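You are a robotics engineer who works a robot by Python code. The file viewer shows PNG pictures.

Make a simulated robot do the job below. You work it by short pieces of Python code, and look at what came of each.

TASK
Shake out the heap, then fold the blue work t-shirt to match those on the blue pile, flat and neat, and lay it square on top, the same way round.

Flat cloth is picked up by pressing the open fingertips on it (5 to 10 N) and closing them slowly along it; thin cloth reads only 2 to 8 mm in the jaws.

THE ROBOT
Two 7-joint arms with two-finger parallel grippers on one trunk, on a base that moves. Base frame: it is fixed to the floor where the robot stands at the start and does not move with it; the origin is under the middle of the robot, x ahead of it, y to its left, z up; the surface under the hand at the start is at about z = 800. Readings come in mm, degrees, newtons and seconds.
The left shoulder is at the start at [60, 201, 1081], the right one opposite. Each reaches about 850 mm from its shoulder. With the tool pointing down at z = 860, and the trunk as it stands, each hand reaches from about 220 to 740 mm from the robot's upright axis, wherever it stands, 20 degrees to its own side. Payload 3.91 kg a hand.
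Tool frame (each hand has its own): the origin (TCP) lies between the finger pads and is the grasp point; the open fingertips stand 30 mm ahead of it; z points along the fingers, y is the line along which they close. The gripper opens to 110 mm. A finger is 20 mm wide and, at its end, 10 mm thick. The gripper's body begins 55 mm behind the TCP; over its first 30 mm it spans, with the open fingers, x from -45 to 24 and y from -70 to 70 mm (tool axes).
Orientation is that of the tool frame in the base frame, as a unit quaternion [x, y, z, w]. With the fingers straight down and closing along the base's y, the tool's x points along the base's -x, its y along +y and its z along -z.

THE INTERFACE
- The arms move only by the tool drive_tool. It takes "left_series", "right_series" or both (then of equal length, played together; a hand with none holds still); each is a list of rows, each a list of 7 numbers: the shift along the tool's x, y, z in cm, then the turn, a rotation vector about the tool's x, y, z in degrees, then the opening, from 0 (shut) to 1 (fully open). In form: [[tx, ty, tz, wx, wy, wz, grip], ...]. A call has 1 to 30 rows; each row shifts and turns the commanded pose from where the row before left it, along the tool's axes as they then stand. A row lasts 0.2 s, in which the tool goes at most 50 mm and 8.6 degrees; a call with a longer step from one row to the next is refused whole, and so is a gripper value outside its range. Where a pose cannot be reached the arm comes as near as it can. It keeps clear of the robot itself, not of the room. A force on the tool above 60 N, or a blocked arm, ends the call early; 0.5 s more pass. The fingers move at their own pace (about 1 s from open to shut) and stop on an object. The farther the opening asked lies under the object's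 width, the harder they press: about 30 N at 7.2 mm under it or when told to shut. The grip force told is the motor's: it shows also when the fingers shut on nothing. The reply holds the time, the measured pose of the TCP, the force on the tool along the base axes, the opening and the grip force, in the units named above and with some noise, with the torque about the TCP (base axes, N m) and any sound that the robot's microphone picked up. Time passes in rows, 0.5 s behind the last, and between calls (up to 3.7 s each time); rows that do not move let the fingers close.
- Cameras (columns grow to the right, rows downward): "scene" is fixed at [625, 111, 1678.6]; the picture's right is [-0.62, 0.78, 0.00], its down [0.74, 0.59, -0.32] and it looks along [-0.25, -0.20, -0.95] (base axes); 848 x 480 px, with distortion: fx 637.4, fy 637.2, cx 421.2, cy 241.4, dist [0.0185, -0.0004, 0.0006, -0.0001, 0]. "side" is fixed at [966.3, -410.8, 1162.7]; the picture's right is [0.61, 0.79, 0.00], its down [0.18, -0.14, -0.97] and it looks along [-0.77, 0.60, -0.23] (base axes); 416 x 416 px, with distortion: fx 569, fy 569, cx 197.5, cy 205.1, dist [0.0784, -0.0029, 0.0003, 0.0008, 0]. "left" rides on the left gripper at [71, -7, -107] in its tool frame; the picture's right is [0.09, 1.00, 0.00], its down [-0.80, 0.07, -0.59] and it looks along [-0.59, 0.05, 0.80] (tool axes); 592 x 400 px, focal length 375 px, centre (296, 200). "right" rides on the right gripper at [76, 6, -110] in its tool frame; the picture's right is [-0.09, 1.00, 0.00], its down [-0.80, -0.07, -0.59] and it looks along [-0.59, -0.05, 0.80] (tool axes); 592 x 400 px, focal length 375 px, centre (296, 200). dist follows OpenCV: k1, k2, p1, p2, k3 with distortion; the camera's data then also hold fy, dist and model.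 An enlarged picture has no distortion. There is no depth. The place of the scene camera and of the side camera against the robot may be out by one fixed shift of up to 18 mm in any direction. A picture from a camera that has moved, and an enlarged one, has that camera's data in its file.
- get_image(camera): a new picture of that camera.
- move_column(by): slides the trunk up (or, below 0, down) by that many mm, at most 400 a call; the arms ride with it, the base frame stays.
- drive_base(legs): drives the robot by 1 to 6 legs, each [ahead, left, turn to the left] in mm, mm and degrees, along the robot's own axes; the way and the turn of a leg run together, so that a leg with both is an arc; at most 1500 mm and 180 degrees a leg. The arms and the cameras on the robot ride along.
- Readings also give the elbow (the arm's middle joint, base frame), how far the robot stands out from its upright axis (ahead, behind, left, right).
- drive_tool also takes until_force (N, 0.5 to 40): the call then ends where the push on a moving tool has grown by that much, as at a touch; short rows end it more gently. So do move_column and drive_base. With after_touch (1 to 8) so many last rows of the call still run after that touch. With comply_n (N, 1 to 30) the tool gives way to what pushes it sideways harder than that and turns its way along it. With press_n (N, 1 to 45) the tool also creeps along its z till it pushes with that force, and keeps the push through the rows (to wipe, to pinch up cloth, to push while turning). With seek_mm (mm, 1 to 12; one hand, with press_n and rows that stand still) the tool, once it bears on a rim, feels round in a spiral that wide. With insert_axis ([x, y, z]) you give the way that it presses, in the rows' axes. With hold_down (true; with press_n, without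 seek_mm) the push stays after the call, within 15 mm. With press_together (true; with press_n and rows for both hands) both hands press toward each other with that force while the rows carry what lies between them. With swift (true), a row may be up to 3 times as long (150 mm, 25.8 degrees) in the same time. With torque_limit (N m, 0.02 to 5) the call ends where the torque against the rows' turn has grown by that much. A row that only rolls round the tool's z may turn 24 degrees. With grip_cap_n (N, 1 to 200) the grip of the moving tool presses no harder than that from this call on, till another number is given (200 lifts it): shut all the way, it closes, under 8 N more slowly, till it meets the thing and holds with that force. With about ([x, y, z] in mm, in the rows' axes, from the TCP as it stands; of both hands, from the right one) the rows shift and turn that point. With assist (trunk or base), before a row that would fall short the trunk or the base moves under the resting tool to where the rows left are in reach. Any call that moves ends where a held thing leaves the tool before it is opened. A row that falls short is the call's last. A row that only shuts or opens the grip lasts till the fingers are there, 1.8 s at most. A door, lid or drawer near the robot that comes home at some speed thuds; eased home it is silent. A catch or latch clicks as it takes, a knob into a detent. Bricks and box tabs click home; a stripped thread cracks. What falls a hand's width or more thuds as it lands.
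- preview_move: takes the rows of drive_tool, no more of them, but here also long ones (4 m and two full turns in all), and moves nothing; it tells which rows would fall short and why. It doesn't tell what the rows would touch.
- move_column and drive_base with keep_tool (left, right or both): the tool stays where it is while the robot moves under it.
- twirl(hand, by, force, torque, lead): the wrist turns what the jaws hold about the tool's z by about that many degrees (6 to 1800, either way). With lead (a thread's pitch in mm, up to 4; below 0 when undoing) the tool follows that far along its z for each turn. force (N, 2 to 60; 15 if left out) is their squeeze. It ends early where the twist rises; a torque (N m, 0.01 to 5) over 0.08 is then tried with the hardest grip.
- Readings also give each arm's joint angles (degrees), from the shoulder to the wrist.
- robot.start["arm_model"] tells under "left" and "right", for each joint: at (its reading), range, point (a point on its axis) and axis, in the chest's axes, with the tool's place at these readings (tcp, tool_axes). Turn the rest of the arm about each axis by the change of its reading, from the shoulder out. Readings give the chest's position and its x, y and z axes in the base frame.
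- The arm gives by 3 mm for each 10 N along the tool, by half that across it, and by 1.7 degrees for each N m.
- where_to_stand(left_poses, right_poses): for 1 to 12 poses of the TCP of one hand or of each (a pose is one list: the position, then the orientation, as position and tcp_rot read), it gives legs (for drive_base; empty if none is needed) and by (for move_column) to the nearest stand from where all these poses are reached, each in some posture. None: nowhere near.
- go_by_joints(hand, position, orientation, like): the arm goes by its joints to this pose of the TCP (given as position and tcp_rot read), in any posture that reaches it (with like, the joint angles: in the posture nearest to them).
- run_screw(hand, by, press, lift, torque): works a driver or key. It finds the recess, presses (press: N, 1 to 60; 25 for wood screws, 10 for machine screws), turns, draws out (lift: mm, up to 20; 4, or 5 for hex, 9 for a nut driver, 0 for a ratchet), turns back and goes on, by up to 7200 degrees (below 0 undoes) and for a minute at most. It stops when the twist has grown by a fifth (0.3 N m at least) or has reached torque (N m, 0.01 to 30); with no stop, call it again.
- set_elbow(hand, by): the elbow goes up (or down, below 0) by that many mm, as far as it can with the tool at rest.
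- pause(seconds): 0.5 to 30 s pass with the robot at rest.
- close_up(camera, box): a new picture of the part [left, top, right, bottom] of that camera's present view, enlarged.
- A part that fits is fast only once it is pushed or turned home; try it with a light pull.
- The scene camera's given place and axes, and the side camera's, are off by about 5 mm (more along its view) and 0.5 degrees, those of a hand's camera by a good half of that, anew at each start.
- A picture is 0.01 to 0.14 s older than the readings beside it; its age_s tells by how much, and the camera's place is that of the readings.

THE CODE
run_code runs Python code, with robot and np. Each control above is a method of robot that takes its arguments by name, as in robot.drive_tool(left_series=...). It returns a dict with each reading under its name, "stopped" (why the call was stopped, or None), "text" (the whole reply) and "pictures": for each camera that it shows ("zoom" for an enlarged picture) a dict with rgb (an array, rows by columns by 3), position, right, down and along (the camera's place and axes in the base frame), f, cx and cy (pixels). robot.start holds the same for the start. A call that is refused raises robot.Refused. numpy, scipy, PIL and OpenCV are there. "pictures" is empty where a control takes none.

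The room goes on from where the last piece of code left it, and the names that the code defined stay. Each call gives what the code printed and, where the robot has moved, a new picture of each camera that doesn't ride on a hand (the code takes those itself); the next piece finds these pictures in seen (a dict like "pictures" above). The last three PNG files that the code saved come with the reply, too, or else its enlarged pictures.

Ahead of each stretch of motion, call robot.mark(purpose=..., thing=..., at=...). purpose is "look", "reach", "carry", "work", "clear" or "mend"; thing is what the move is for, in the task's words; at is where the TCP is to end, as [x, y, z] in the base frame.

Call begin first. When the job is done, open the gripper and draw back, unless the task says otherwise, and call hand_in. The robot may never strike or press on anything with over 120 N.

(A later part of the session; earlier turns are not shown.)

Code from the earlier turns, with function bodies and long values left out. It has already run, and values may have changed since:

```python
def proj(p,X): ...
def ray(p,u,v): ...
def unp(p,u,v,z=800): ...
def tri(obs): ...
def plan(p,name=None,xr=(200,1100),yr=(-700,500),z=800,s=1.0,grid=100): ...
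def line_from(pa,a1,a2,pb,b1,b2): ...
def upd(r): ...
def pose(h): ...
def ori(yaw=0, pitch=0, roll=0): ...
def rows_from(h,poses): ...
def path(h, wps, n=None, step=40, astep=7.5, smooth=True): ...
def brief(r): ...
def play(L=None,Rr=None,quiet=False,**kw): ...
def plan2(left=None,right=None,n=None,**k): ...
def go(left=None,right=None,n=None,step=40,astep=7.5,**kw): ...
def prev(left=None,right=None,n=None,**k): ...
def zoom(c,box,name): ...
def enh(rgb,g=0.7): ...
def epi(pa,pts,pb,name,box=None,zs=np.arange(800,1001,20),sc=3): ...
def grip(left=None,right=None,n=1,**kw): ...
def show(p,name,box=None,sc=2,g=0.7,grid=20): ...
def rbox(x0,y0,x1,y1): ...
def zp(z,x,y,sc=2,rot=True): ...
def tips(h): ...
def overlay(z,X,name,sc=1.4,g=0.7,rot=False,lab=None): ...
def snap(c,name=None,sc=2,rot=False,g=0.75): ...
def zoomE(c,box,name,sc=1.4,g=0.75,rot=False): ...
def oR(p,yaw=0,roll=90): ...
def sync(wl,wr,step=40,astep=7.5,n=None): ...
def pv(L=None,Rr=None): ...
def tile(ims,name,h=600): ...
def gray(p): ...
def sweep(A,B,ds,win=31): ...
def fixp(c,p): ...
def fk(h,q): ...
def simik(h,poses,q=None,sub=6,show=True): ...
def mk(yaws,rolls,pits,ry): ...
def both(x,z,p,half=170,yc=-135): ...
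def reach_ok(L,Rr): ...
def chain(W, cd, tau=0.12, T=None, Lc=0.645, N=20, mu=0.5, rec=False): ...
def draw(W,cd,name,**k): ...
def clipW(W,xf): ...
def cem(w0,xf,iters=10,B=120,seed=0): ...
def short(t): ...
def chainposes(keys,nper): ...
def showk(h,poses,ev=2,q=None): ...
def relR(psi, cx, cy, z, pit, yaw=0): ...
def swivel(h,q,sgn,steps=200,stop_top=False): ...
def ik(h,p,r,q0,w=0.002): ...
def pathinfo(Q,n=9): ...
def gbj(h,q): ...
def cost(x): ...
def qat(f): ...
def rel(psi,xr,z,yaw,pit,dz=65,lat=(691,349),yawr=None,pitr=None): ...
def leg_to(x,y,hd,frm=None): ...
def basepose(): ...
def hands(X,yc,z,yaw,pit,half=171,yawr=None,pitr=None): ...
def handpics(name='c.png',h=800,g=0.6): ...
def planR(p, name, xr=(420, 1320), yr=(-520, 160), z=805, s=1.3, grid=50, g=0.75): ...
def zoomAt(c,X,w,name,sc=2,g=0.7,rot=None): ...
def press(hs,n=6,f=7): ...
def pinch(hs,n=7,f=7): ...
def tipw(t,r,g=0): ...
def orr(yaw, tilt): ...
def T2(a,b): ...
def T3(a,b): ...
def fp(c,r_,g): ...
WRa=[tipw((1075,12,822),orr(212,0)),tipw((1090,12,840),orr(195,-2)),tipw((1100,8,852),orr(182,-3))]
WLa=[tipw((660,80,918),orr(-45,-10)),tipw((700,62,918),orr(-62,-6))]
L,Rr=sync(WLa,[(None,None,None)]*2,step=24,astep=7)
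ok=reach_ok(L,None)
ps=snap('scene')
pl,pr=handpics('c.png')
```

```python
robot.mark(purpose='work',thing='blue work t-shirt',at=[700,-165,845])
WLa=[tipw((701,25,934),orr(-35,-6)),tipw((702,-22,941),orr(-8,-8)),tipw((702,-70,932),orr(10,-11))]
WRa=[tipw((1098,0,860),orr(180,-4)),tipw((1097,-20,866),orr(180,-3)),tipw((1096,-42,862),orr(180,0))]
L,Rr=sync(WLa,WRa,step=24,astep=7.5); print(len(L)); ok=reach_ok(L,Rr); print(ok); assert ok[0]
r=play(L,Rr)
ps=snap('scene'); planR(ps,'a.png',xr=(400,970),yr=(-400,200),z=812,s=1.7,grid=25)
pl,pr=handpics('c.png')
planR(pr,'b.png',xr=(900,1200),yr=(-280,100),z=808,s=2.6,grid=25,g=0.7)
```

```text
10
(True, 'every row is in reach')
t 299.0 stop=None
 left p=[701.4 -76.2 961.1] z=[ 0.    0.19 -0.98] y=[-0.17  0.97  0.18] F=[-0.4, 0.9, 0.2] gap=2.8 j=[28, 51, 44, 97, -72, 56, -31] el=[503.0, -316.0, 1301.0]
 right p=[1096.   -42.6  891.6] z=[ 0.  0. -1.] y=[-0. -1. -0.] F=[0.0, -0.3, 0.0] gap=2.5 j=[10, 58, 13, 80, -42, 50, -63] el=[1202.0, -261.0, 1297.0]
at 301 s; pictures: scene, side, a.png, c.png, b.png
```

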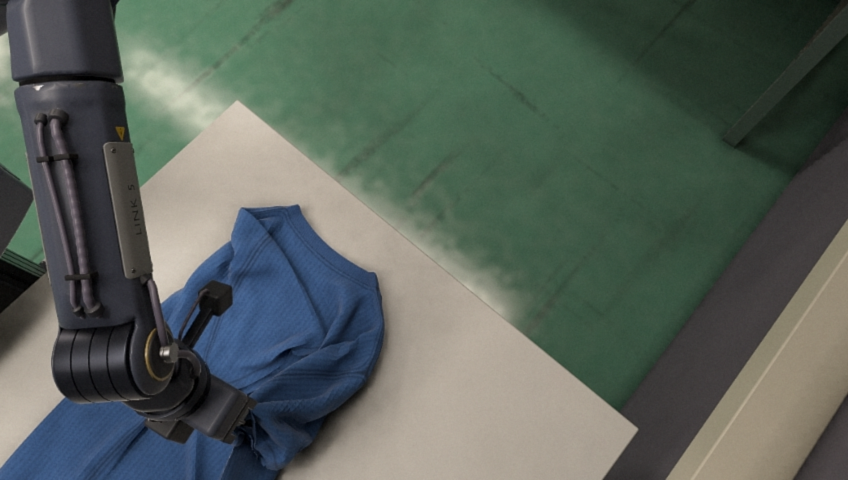

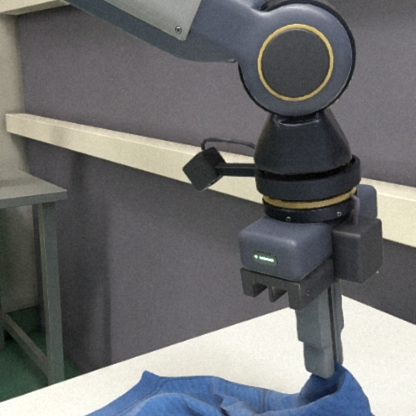

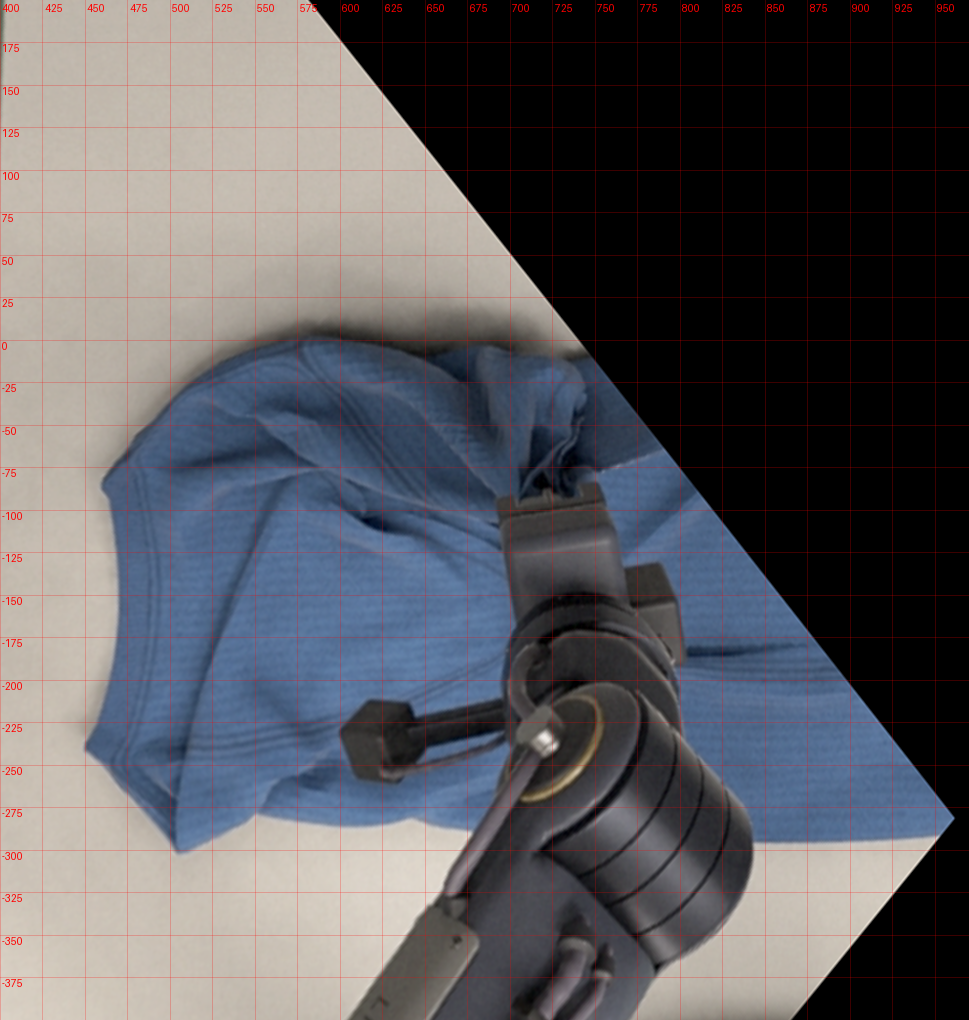

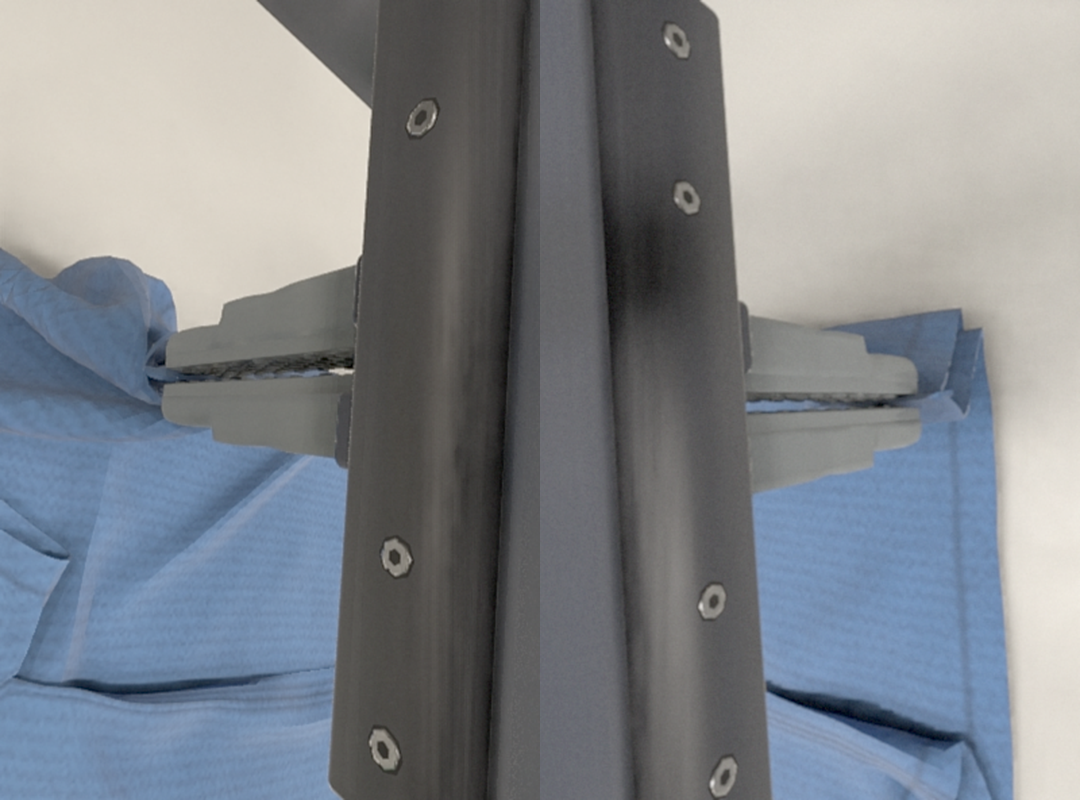

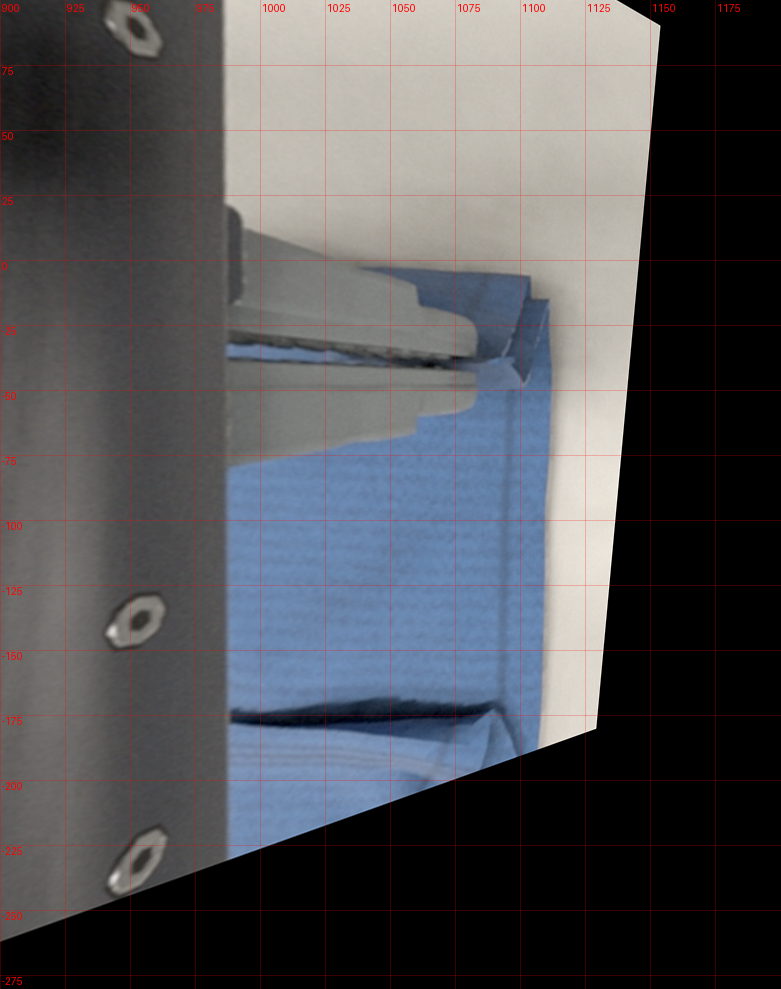

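```python
zs=zoomE('scene',[170,280,420,480],'a.png',sc=1.6,g=0.6)
zl=zoomE('left',[60,0,460,270],'b.png',sc=2,rot=True,g=0.8)
zd=zoomE('side',[200,320,416,416],'c.png',sc=2)
```

```text
at 307 s; pictures: a.png, b.png, c.png
```

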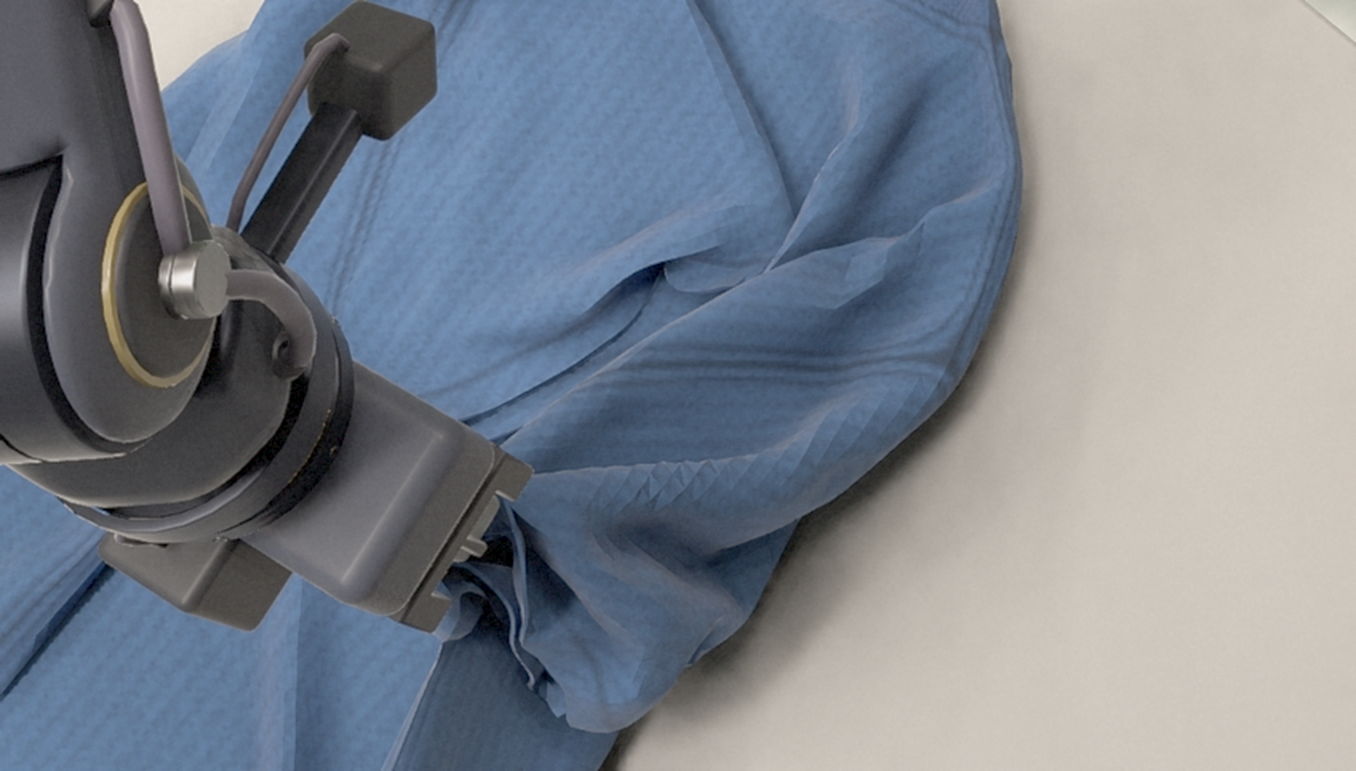

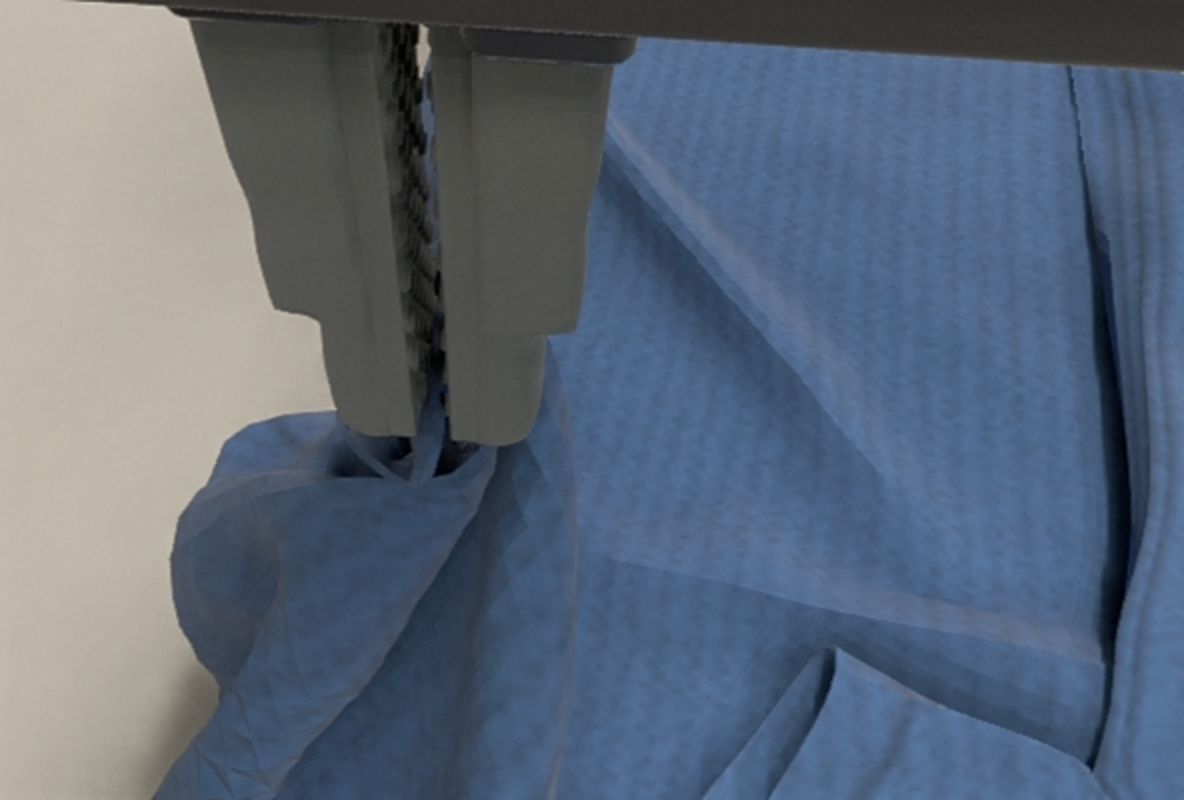

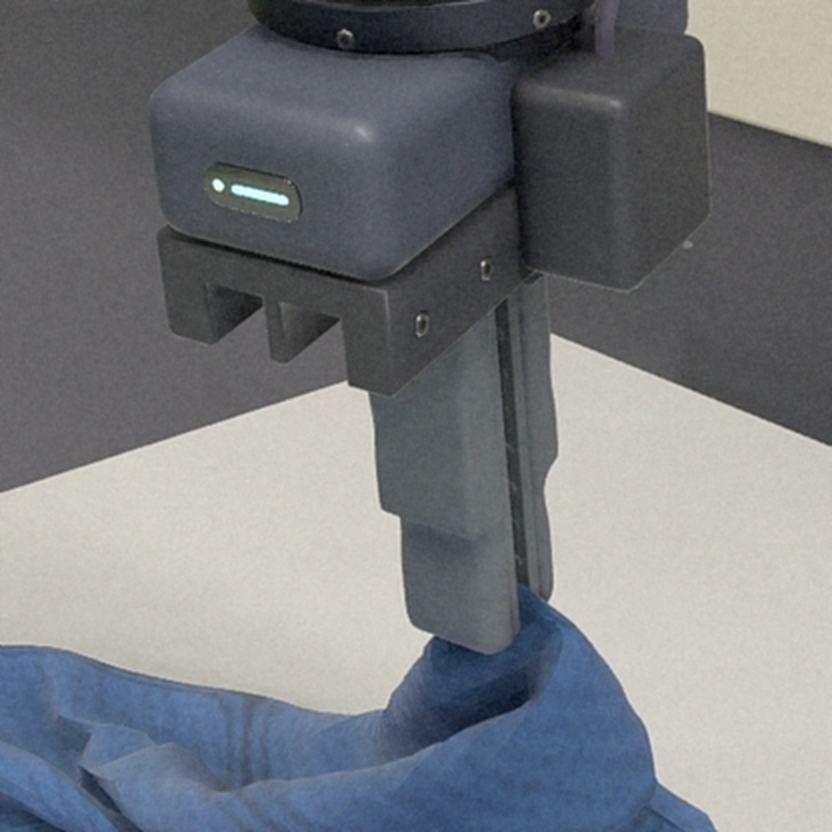

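```python
WLa=[tipw((680,-108,912),orr(10,-15)),tipw((665,-142,872),orr(12,-20)),tipw((660,-158,840),orr(14,-24))]
WRa=[tipw((1094,-68,853),orr(180,-12)),tipw((1093,-88,836),orr(180,-24)),tipw((1093,-96,822),orr(180,-34))]
L,Rr=sync(WLa,WRa,step=22,astep=7); print(len(L)); ok=reach_ok(L,Rr); print(ok); assert ok[0]
r=play(L,Rr)
ps=snap('scene'); planR(ps,'a.png',xr=(400,970),yr=(-400,200),z=812,s=1.7,grid=25)
pl,pr=snap('left'),snap('right')
planR(pr,'b.png',xr=(900,1200),yr=(-250,100),z=808,s=2.6,grid=25,g=0.7)
planR(pl,'c.png',xr=(550,1000),yr=(-300,100),z=812,s=2.2,grid=25,g=0.8)
```

```text
7
(True, 'every row is in reach')
t 313.2 stop=None
 left p=[ 659.4 -169.9  866.7] z=[ 0.01  0.41 -0.91] y=[-0.25  0.88  0.4 ] F=[-0.3, 0.4, 0.4] gap=2.8 j=[42, 54, 35, 124, -126, 41, 16] el=[452.0, -347.0, 1270.0]
 right p=[1092.2 -112.9  847.8] z=[ 0.    0.56 -0.83] y=[-0.   -0.83 -0.56] F=[-0.4, -0.6, 0.1] gap=2.5 j=[-37, 77, -54, 118, -32, -38, -33] el=[932.0, -282.0, 1281.0]
at 314 s; pictures: scene, side, a.png, b.png, c.png
```

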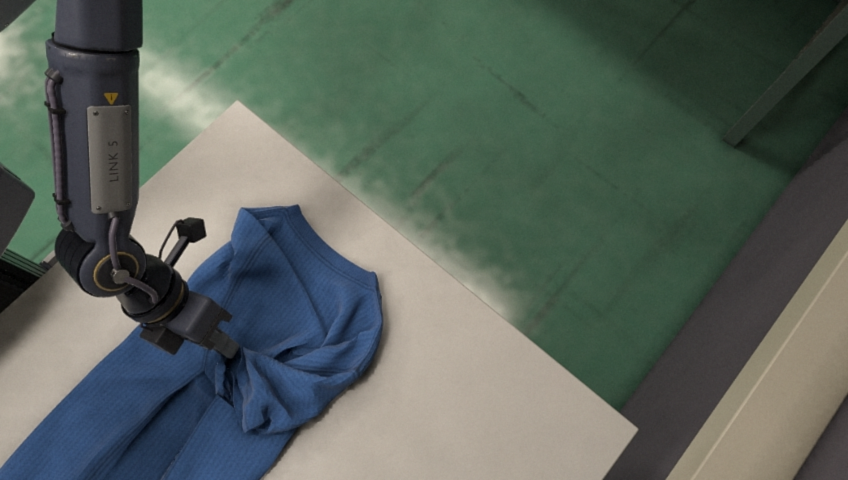

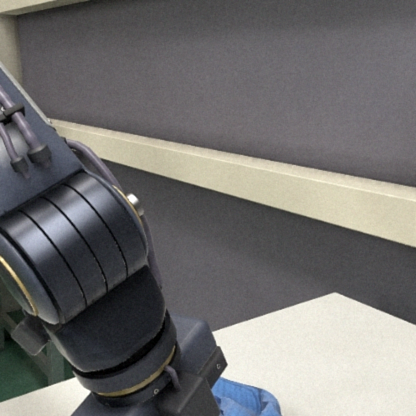

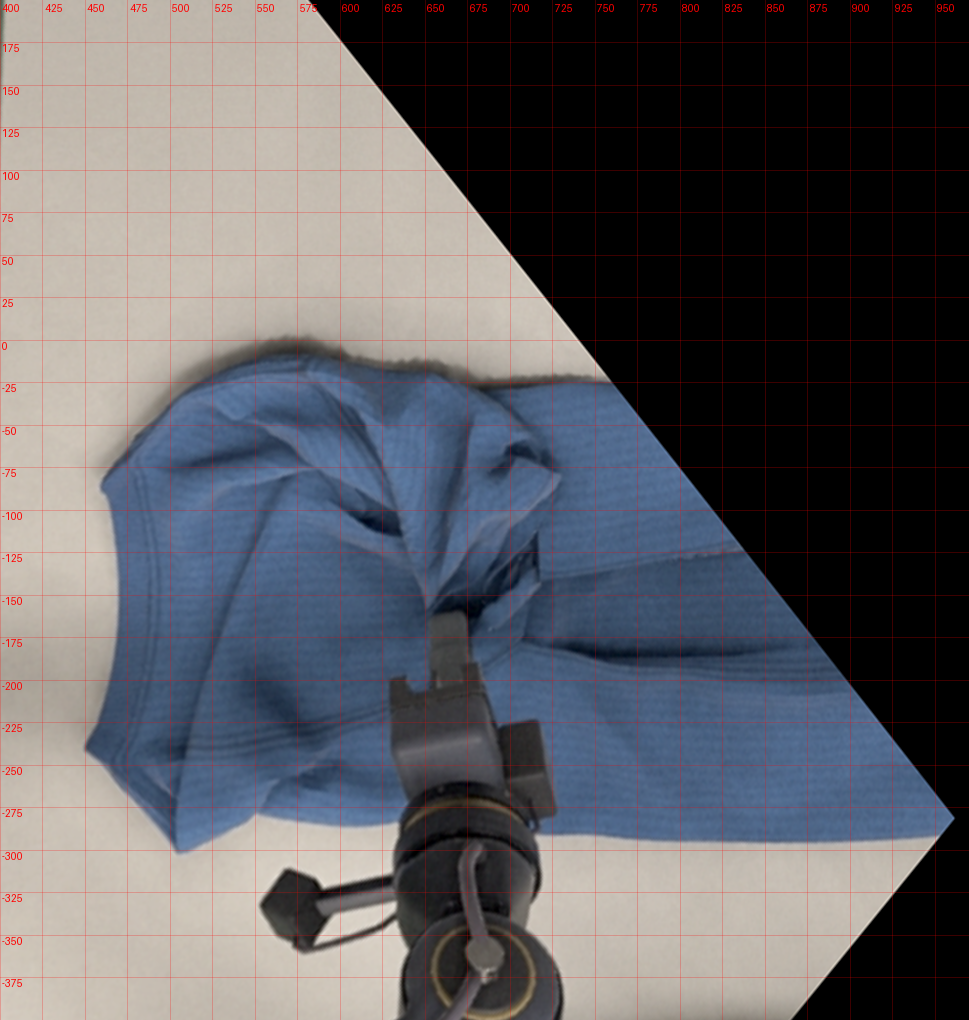

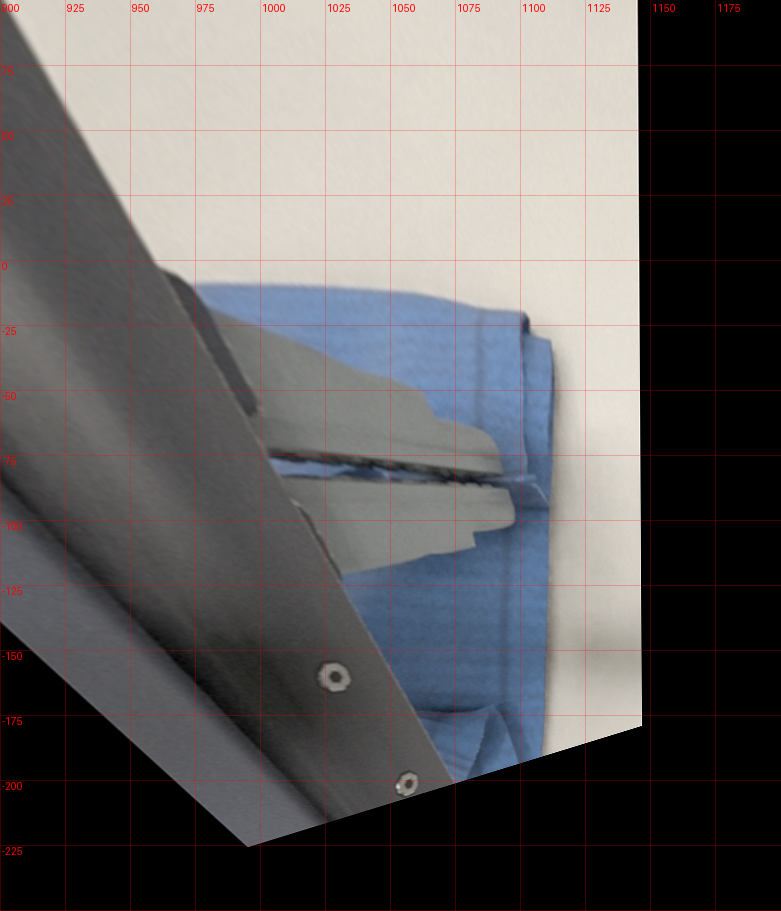

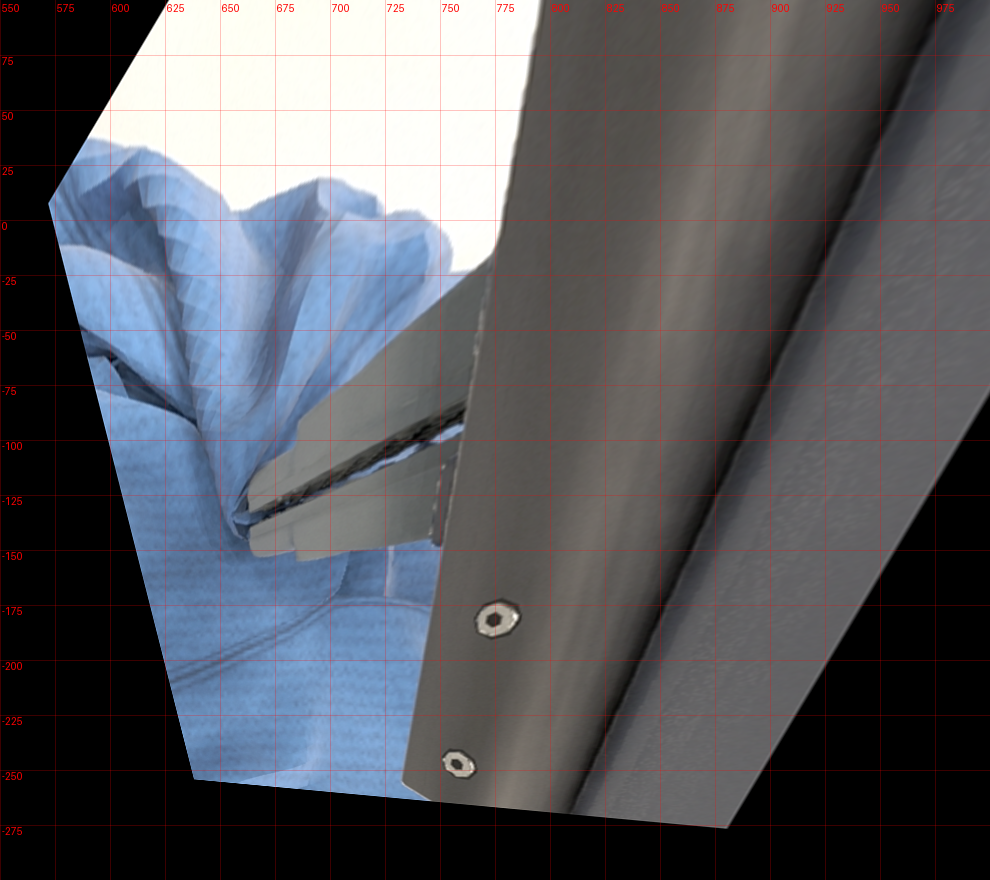

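```python
L,Rr=sync([tipw((660,-159,826),orr(14,-26))],[tipw((1093,-98,815),orr(180,-35))],n=2)
r=play(L,Rr,quiet=True)
robot.mark(purpose='clear',thing='blue work t-shirt',at=[680,-190,950])
grip(left=0.2,right=0.2)
WLa=[tipw((660,-178,858),orr(14,-22),0.25),tipw((668,-185,895),orr(8,-16),0.3),tipw((676,-180,920),orr(0,-12),0.38)]
WRa=[tipw((1093,-118,845),orr(180,-30),0.25),tipw((1098,-140,900),orr(180,-12),0.3),tipw((1105,-160,965),orr(180,4),0.38)]
L,Rr=sync(WLa,WRa,step=36); print(len(L)); ok=reach_ok(L,Rr); print(ok); assert ok[0]
showk('right',Rr,ev=1)
```

```text
t 315.5 stop=None
 left p=[ 660.1 -172.1  853.7] z=[-0.01  0.44 -0.9 ] y=[-0.24  0.87  0.43] F=[-0.1, 0.7, 0.5] gap=21.8 j=[43, 57, 35, 125, -133, 45, 20] el=[447.0, -342.0, 1250.0]
 right p=[1092.8 -115.6  839.4] z=[ 0.    0.57 -0.82] y=[-0.   -0.82 -0.57] F=[-0.3, 0.0, 1.2] gap=22.4 j=[-37, 80, -54, 118, -29, -40, -34] el=[926.0, -279.0, 1268.0]
6
(True, 'every row is in reach')
[-38  71 -54 121 -39 -33 -31] el [  52  311 1315] tcp [198 471 868]
[-34  58 -47 119 -57 -18 -23] el [ 109  299 1365] tcp [200 465 891]
[  4  40   1 117 -77  19 -23] el [ 300  279 1381] tcp [202 460 914]
[ 11  38  12 113 -58  32 -43] el [ 326  265 1382] tcp [204 455 938]
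[ 14  36  18 109 -47  44 -53] el [ 338  253 1385] tcp [207 450 967]
[ 15  35  21 104 -39  56 -60] el [ 341  247 1387] tcp [210 445 995]
at 315 s; pictures: scene, side
```

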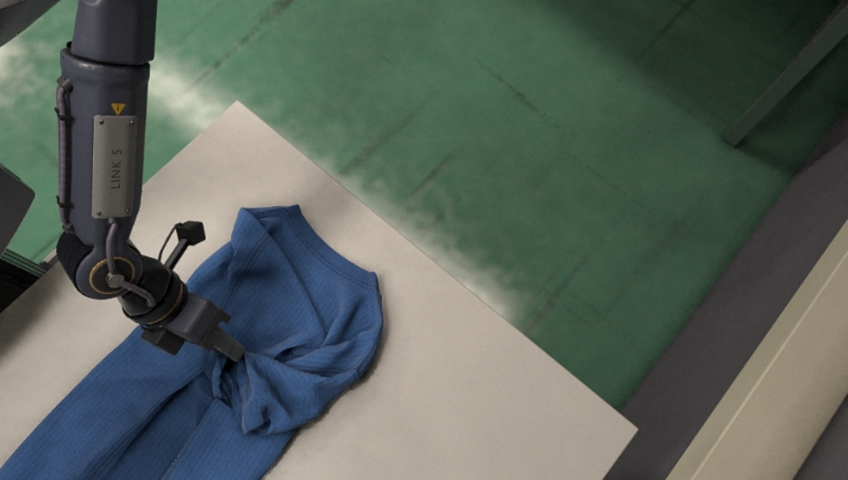

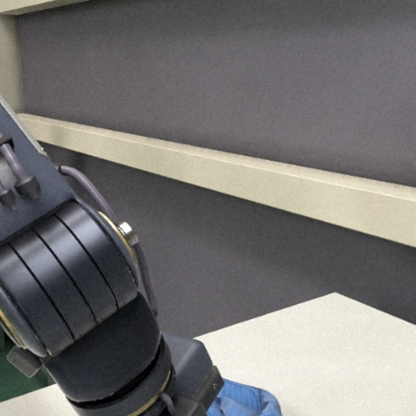

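```python
L,Rr=sync(WLa,WRa,n=9); r=play(L,Rr)
ps=snap('scene')
zs=zoomE('scene',[170,280,420,480],'a.png',sc=1.6,g=0.6)
pl,pr=snap('left'),snap('right')
planR(pr,'b.png',xr=(850,1200),yr=(-350,50),z=808,s=2.4,grid=25,g=0.7)
zl=zoomE('left',[250,0,592,231],'c.png',sc=2,rot=True,g=0.8)
```

```text
t 318.3 stop=None
 left p=[ 676.3 -186.5  949.4] z=[ 0.01  0.21 -0.98] y=[0.   0.98 0.21] F=[-0.4, 0.4, 0.3] gap=42.0 j=[36, 38, 41, 122, -79, 43, -29] el=[486.0, -379.0, 1351.0]
 right p=[1106.8 -157.9  994.5] z=[-0.   -0.07 -1.  ] y=[ 0.   -1.    0.07] F=[0.1, -0.6, 0.1] gap=42.3 j=[12, 34, 17, 104, -36, 55, -62] el=[1227.0, -359.0, 1394.0]
at 318 s; pictures: scene, side, a.png, b.png, c.png
```

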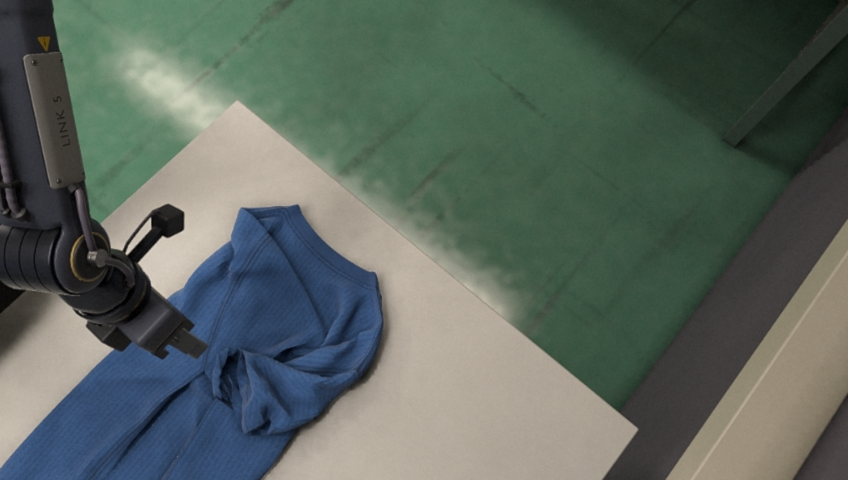

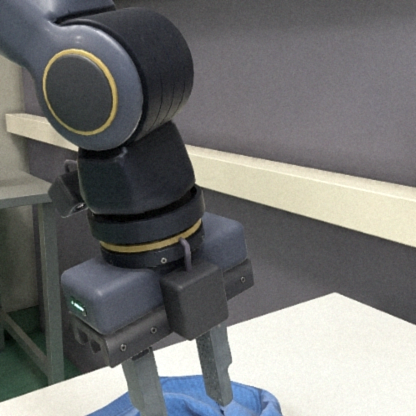

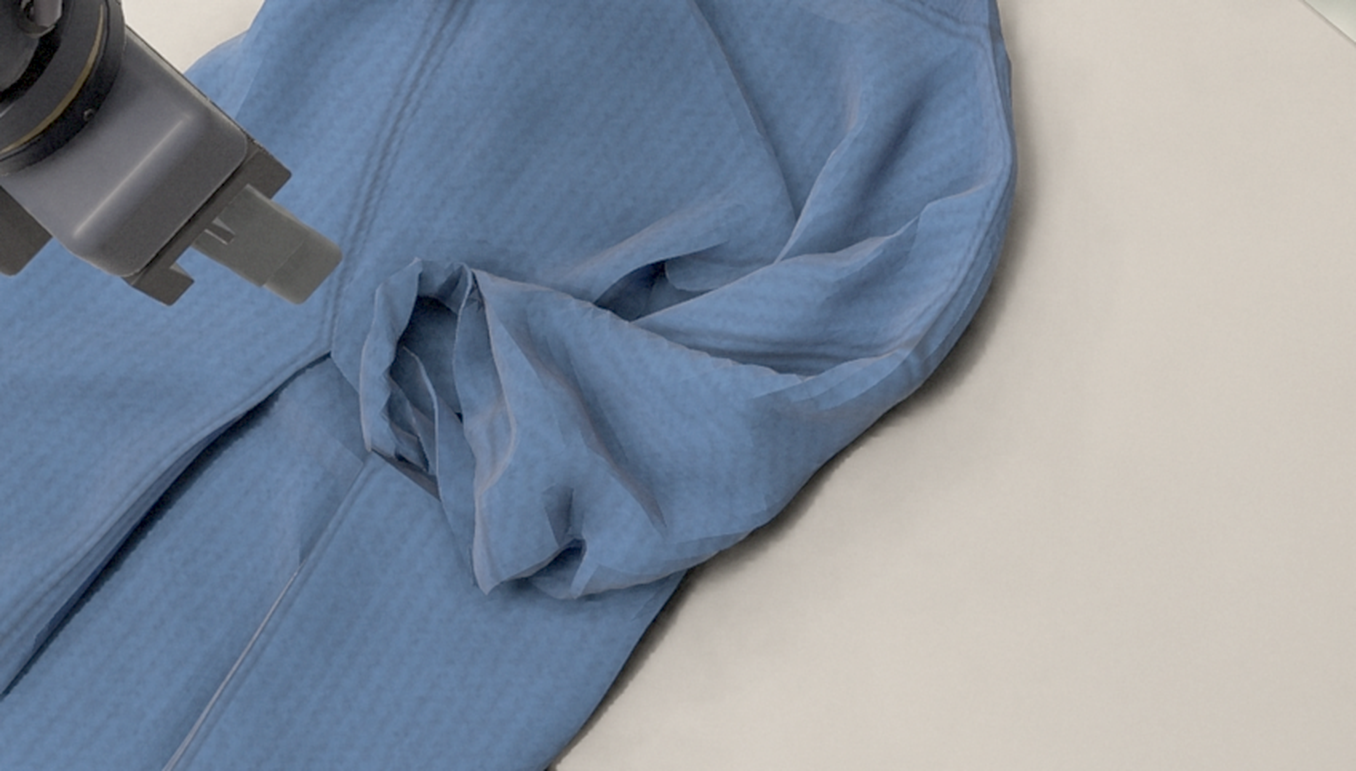

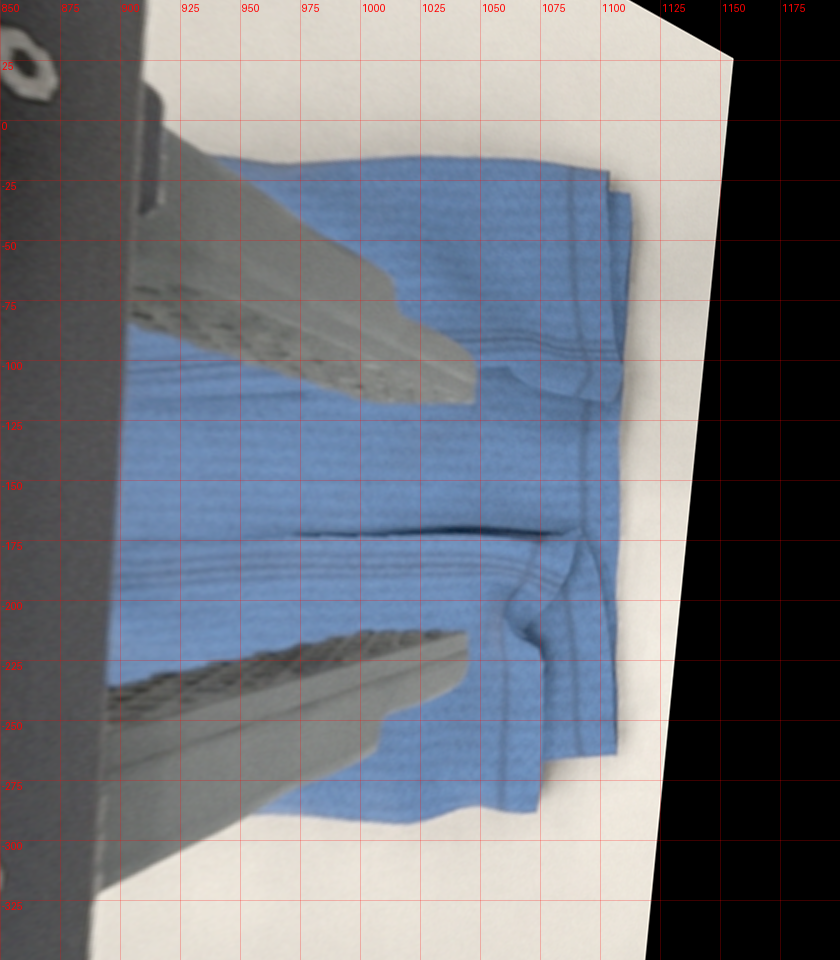

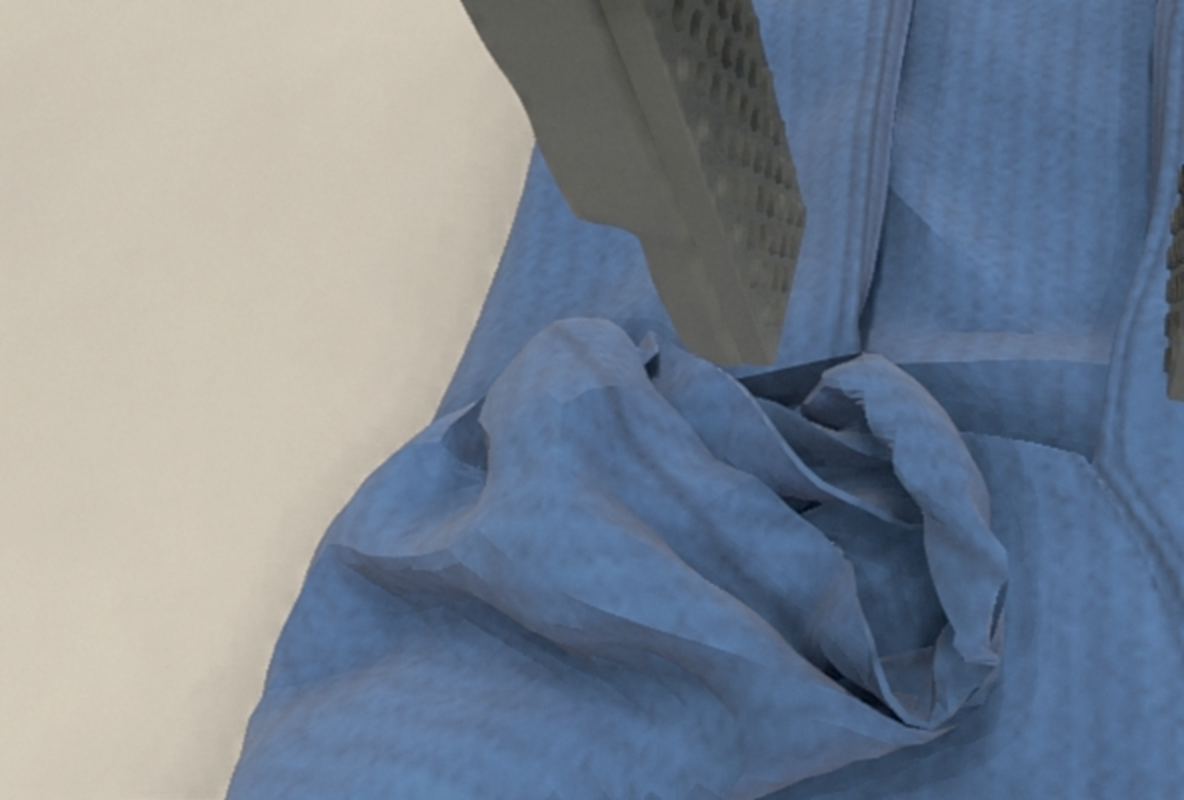

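```python
def T4(a,b): 
    X,e=tri([zp(zs,a[0],a[1],1.6,False),zp(zl,b[0],b[1],2,True)]); print(np.round(X),e); return X
T4((490,592),(655,335)); T4((580,545),(483,402)); T4((470,268),(925,727)); T4((370,452),(865,352)); T4((330,353),(1097,462)); T4((665,525),(335,547)); T4((478,495),(640,350)); T4((418,258),(995,660))
zs2=zoomE('scene',[220,385,320,450],'a.png',sc=1.4,g=0.6)
```

```text
[729. -74. 819.] [array([ 0.8, -0.2]), array([-0.5,  0.8])]
[699. -57. 844.] [array([-4.2,  2.5]), array([ 3.3, -5.9])]
[ 652. -150.  832.] [array([ 3.6, -2.3]), array([-2.2,  7.3])]
[ 717. -131.  837.] [array([ 5.2, -1.7]), array([-3.5,  6.4])]
[ 704. -173.  813.] [array([ 5. , -1.5]), array([-3.3,  6.4])]
[674. -38. 845.] [array([ 1.4, -0.9]), array([-1.2,  2.3])]
[706. -92. 852.] [array([-2.6,  1.3]), array([ 2. , -3.5])]
[ 660. -163.  842.] [array([ 3.8, -2. ]), array([-2.4,  7.2])]
at 318 s; pictures: a.png
```

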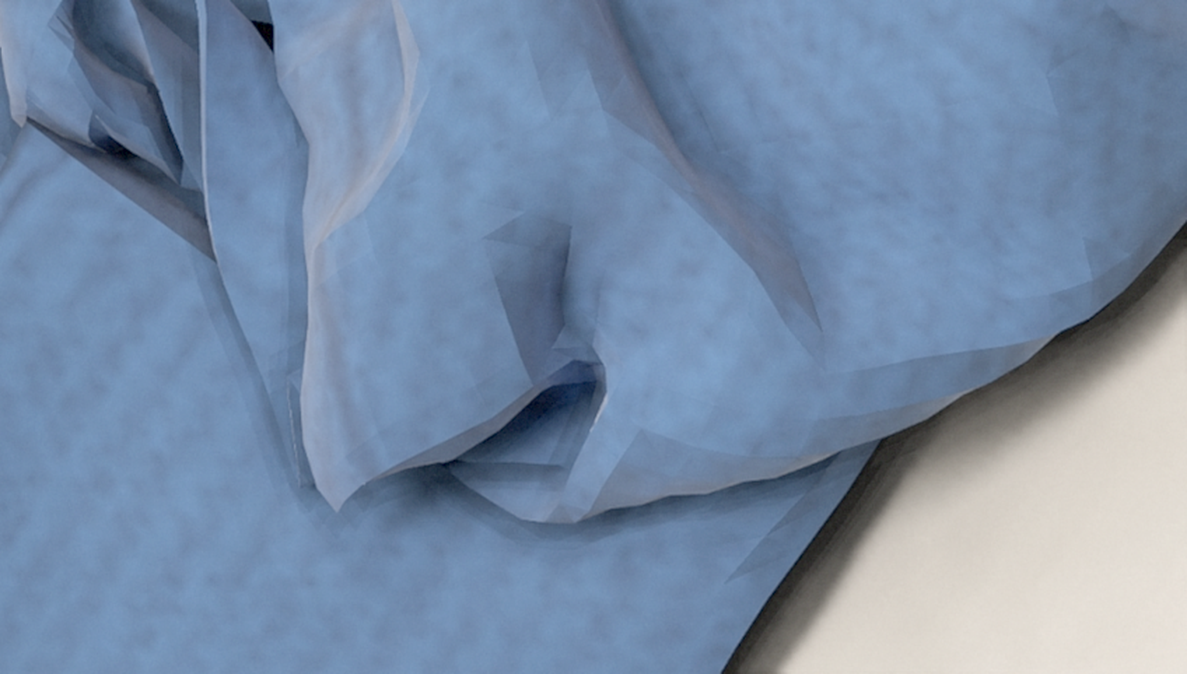

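```python
robot.mark(purpose='reach',thing='blue work t-shirt',at=[715,-69,853])
WLa=[tipw((700,-110,905),orr(-24,-5),0.4),tipw((715,-69,872),orr(-42,0),0.42)]
L,Rr=sync(WLa,[(None,None,None)]*2,step=30); print(len(L)); ok=reach_ok(L,None); print(ok); assert ok[0]
r=play(L,None)
zl1=zl
zl=zoomE('left',[110,0,480,250],None)
overlay(zl,fp((715,-69,823),orr(-42,0),46),'a.png',sc=2,rot=True,g=0.7)
```

```text
6
(True, 'every row is in reach')
t 320.0 stop=None
 left p=[715.4 -68.2 900.7] z=[-0. -0. -1.] y=[ 0.67  0.74 -0.01] F=[0.0, 0.5, 0.8] gap=45.9 j=[24, 63, 42, 85, -68, 64, -88] el=[523.0, -273.0, 1244.0]
 right p=[1106.9 -157.7  994.3] z=[-0.   -0.07 -1.  ] y=[ 0.   -1.    0.07] F=[0.1, -0.5, 0.0] gap=42.3 j=[12, 34, 17, 104, -36, 55, -62] el=[1227.0, -359.0, 1395.0]
at 320 s; pictures: scene, side, a.png
```

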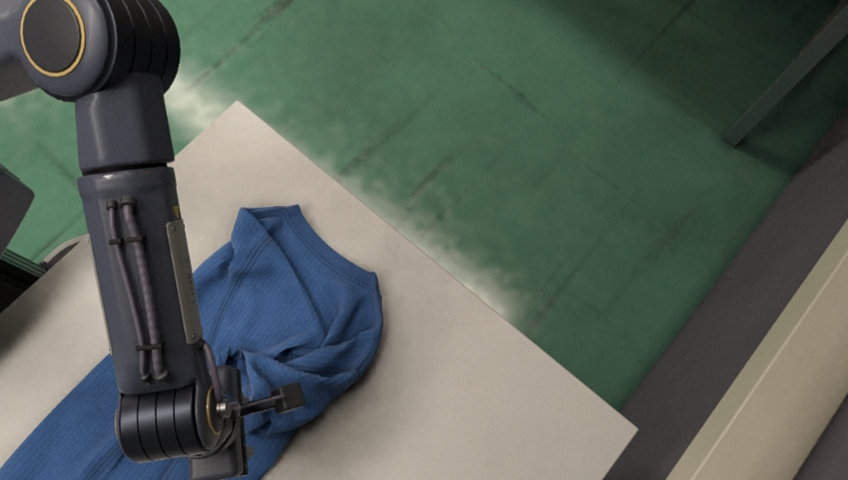

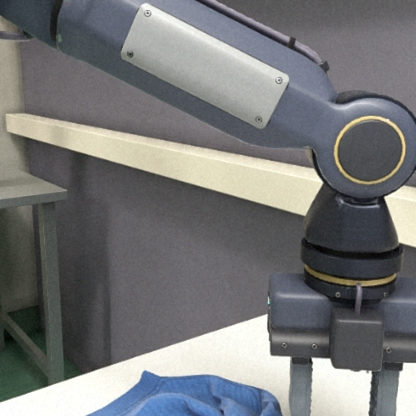

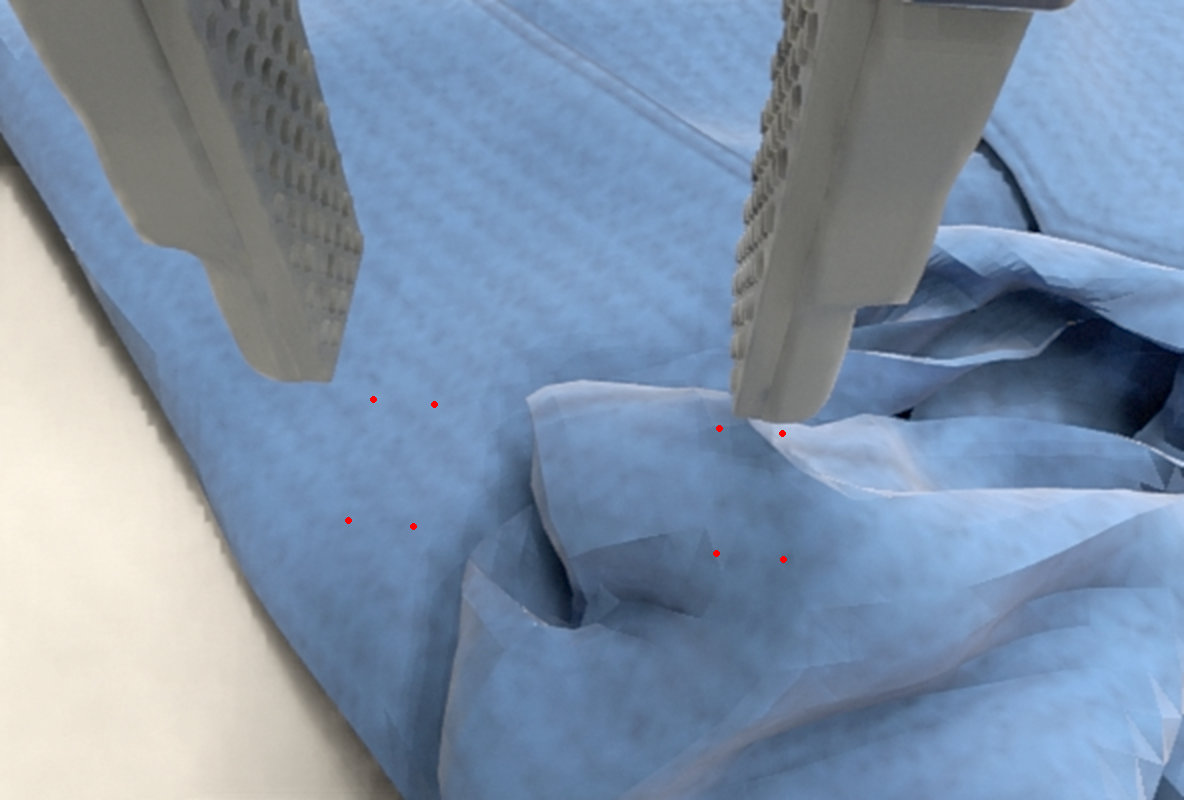

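```python
def T5(a,b,c=None): 
    o=[zp(zs2,a[0],a[1],1.4,False),zp(zl,b[0],b[1],2,True)]
    if c: o.append(zp(zl1,c[0],c[1],2,True))
    X,e=tri(o); print(np.round(X),e); return X
T5((338,510),(530,400)); T5((575,522),(468,562)); T5((603,370),(578,625)); T5((603,370),(578,625),(483,402)); T5((318,245),(745,418))
```

```text
[730. -73. 822.] [array([4.9, 4.8]), array([-2.9,  2. ])]
[711. -48. 830.] [array([1.5, 0.7]), array([-0.5,  0.7])]
[696. -57. 829.] [array([8.2, 2.8]), array([-2.6,  4.7])]
[696. -55. 842.] [array([-4.5,  7.3]), array([ 3.4, 17.5]), array([  6.4, -14. ])]
[ 709. -100.  814.] [array([-0.1, -2.3]), array([ 1.3, -0. ])]
at 320 s; pictures: none, as the robot has not moved
```

```python
L,Rr=sync([tipw((717,-71,820),orr(-42,0),0.42)],[(None,None,None)],step=16); r=play(L,None)
zl=zoomE('left',[110,0,480,250],'a.png',sc=2,rot=True,g=0.7)
```

```text
t 321.1 stop=None
 left p=[716.9 -71.4 850.5] z=[ 0. -0. -1.] y=[0.67 0.74 0.  ] F=[-0.3, 0.4, 0.9] gap=45.9 j=[25, 69, 39, 84, -73, 60, -87] el=[524.0, -263.0, 1213.0]
 right p=[1106.9 -157.6  994.4] z=[-0.   -0.07 -1.  ] y=[ 0.   -1.    0.07] F=[0.2, -0.4, 0.1] gap=42.3 j=[12, 34, 17, 104, -36, 55, -62] el=[1227.0, -359.0, 1394.0]
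at 321 s; pictures: scene, side, a.png
```

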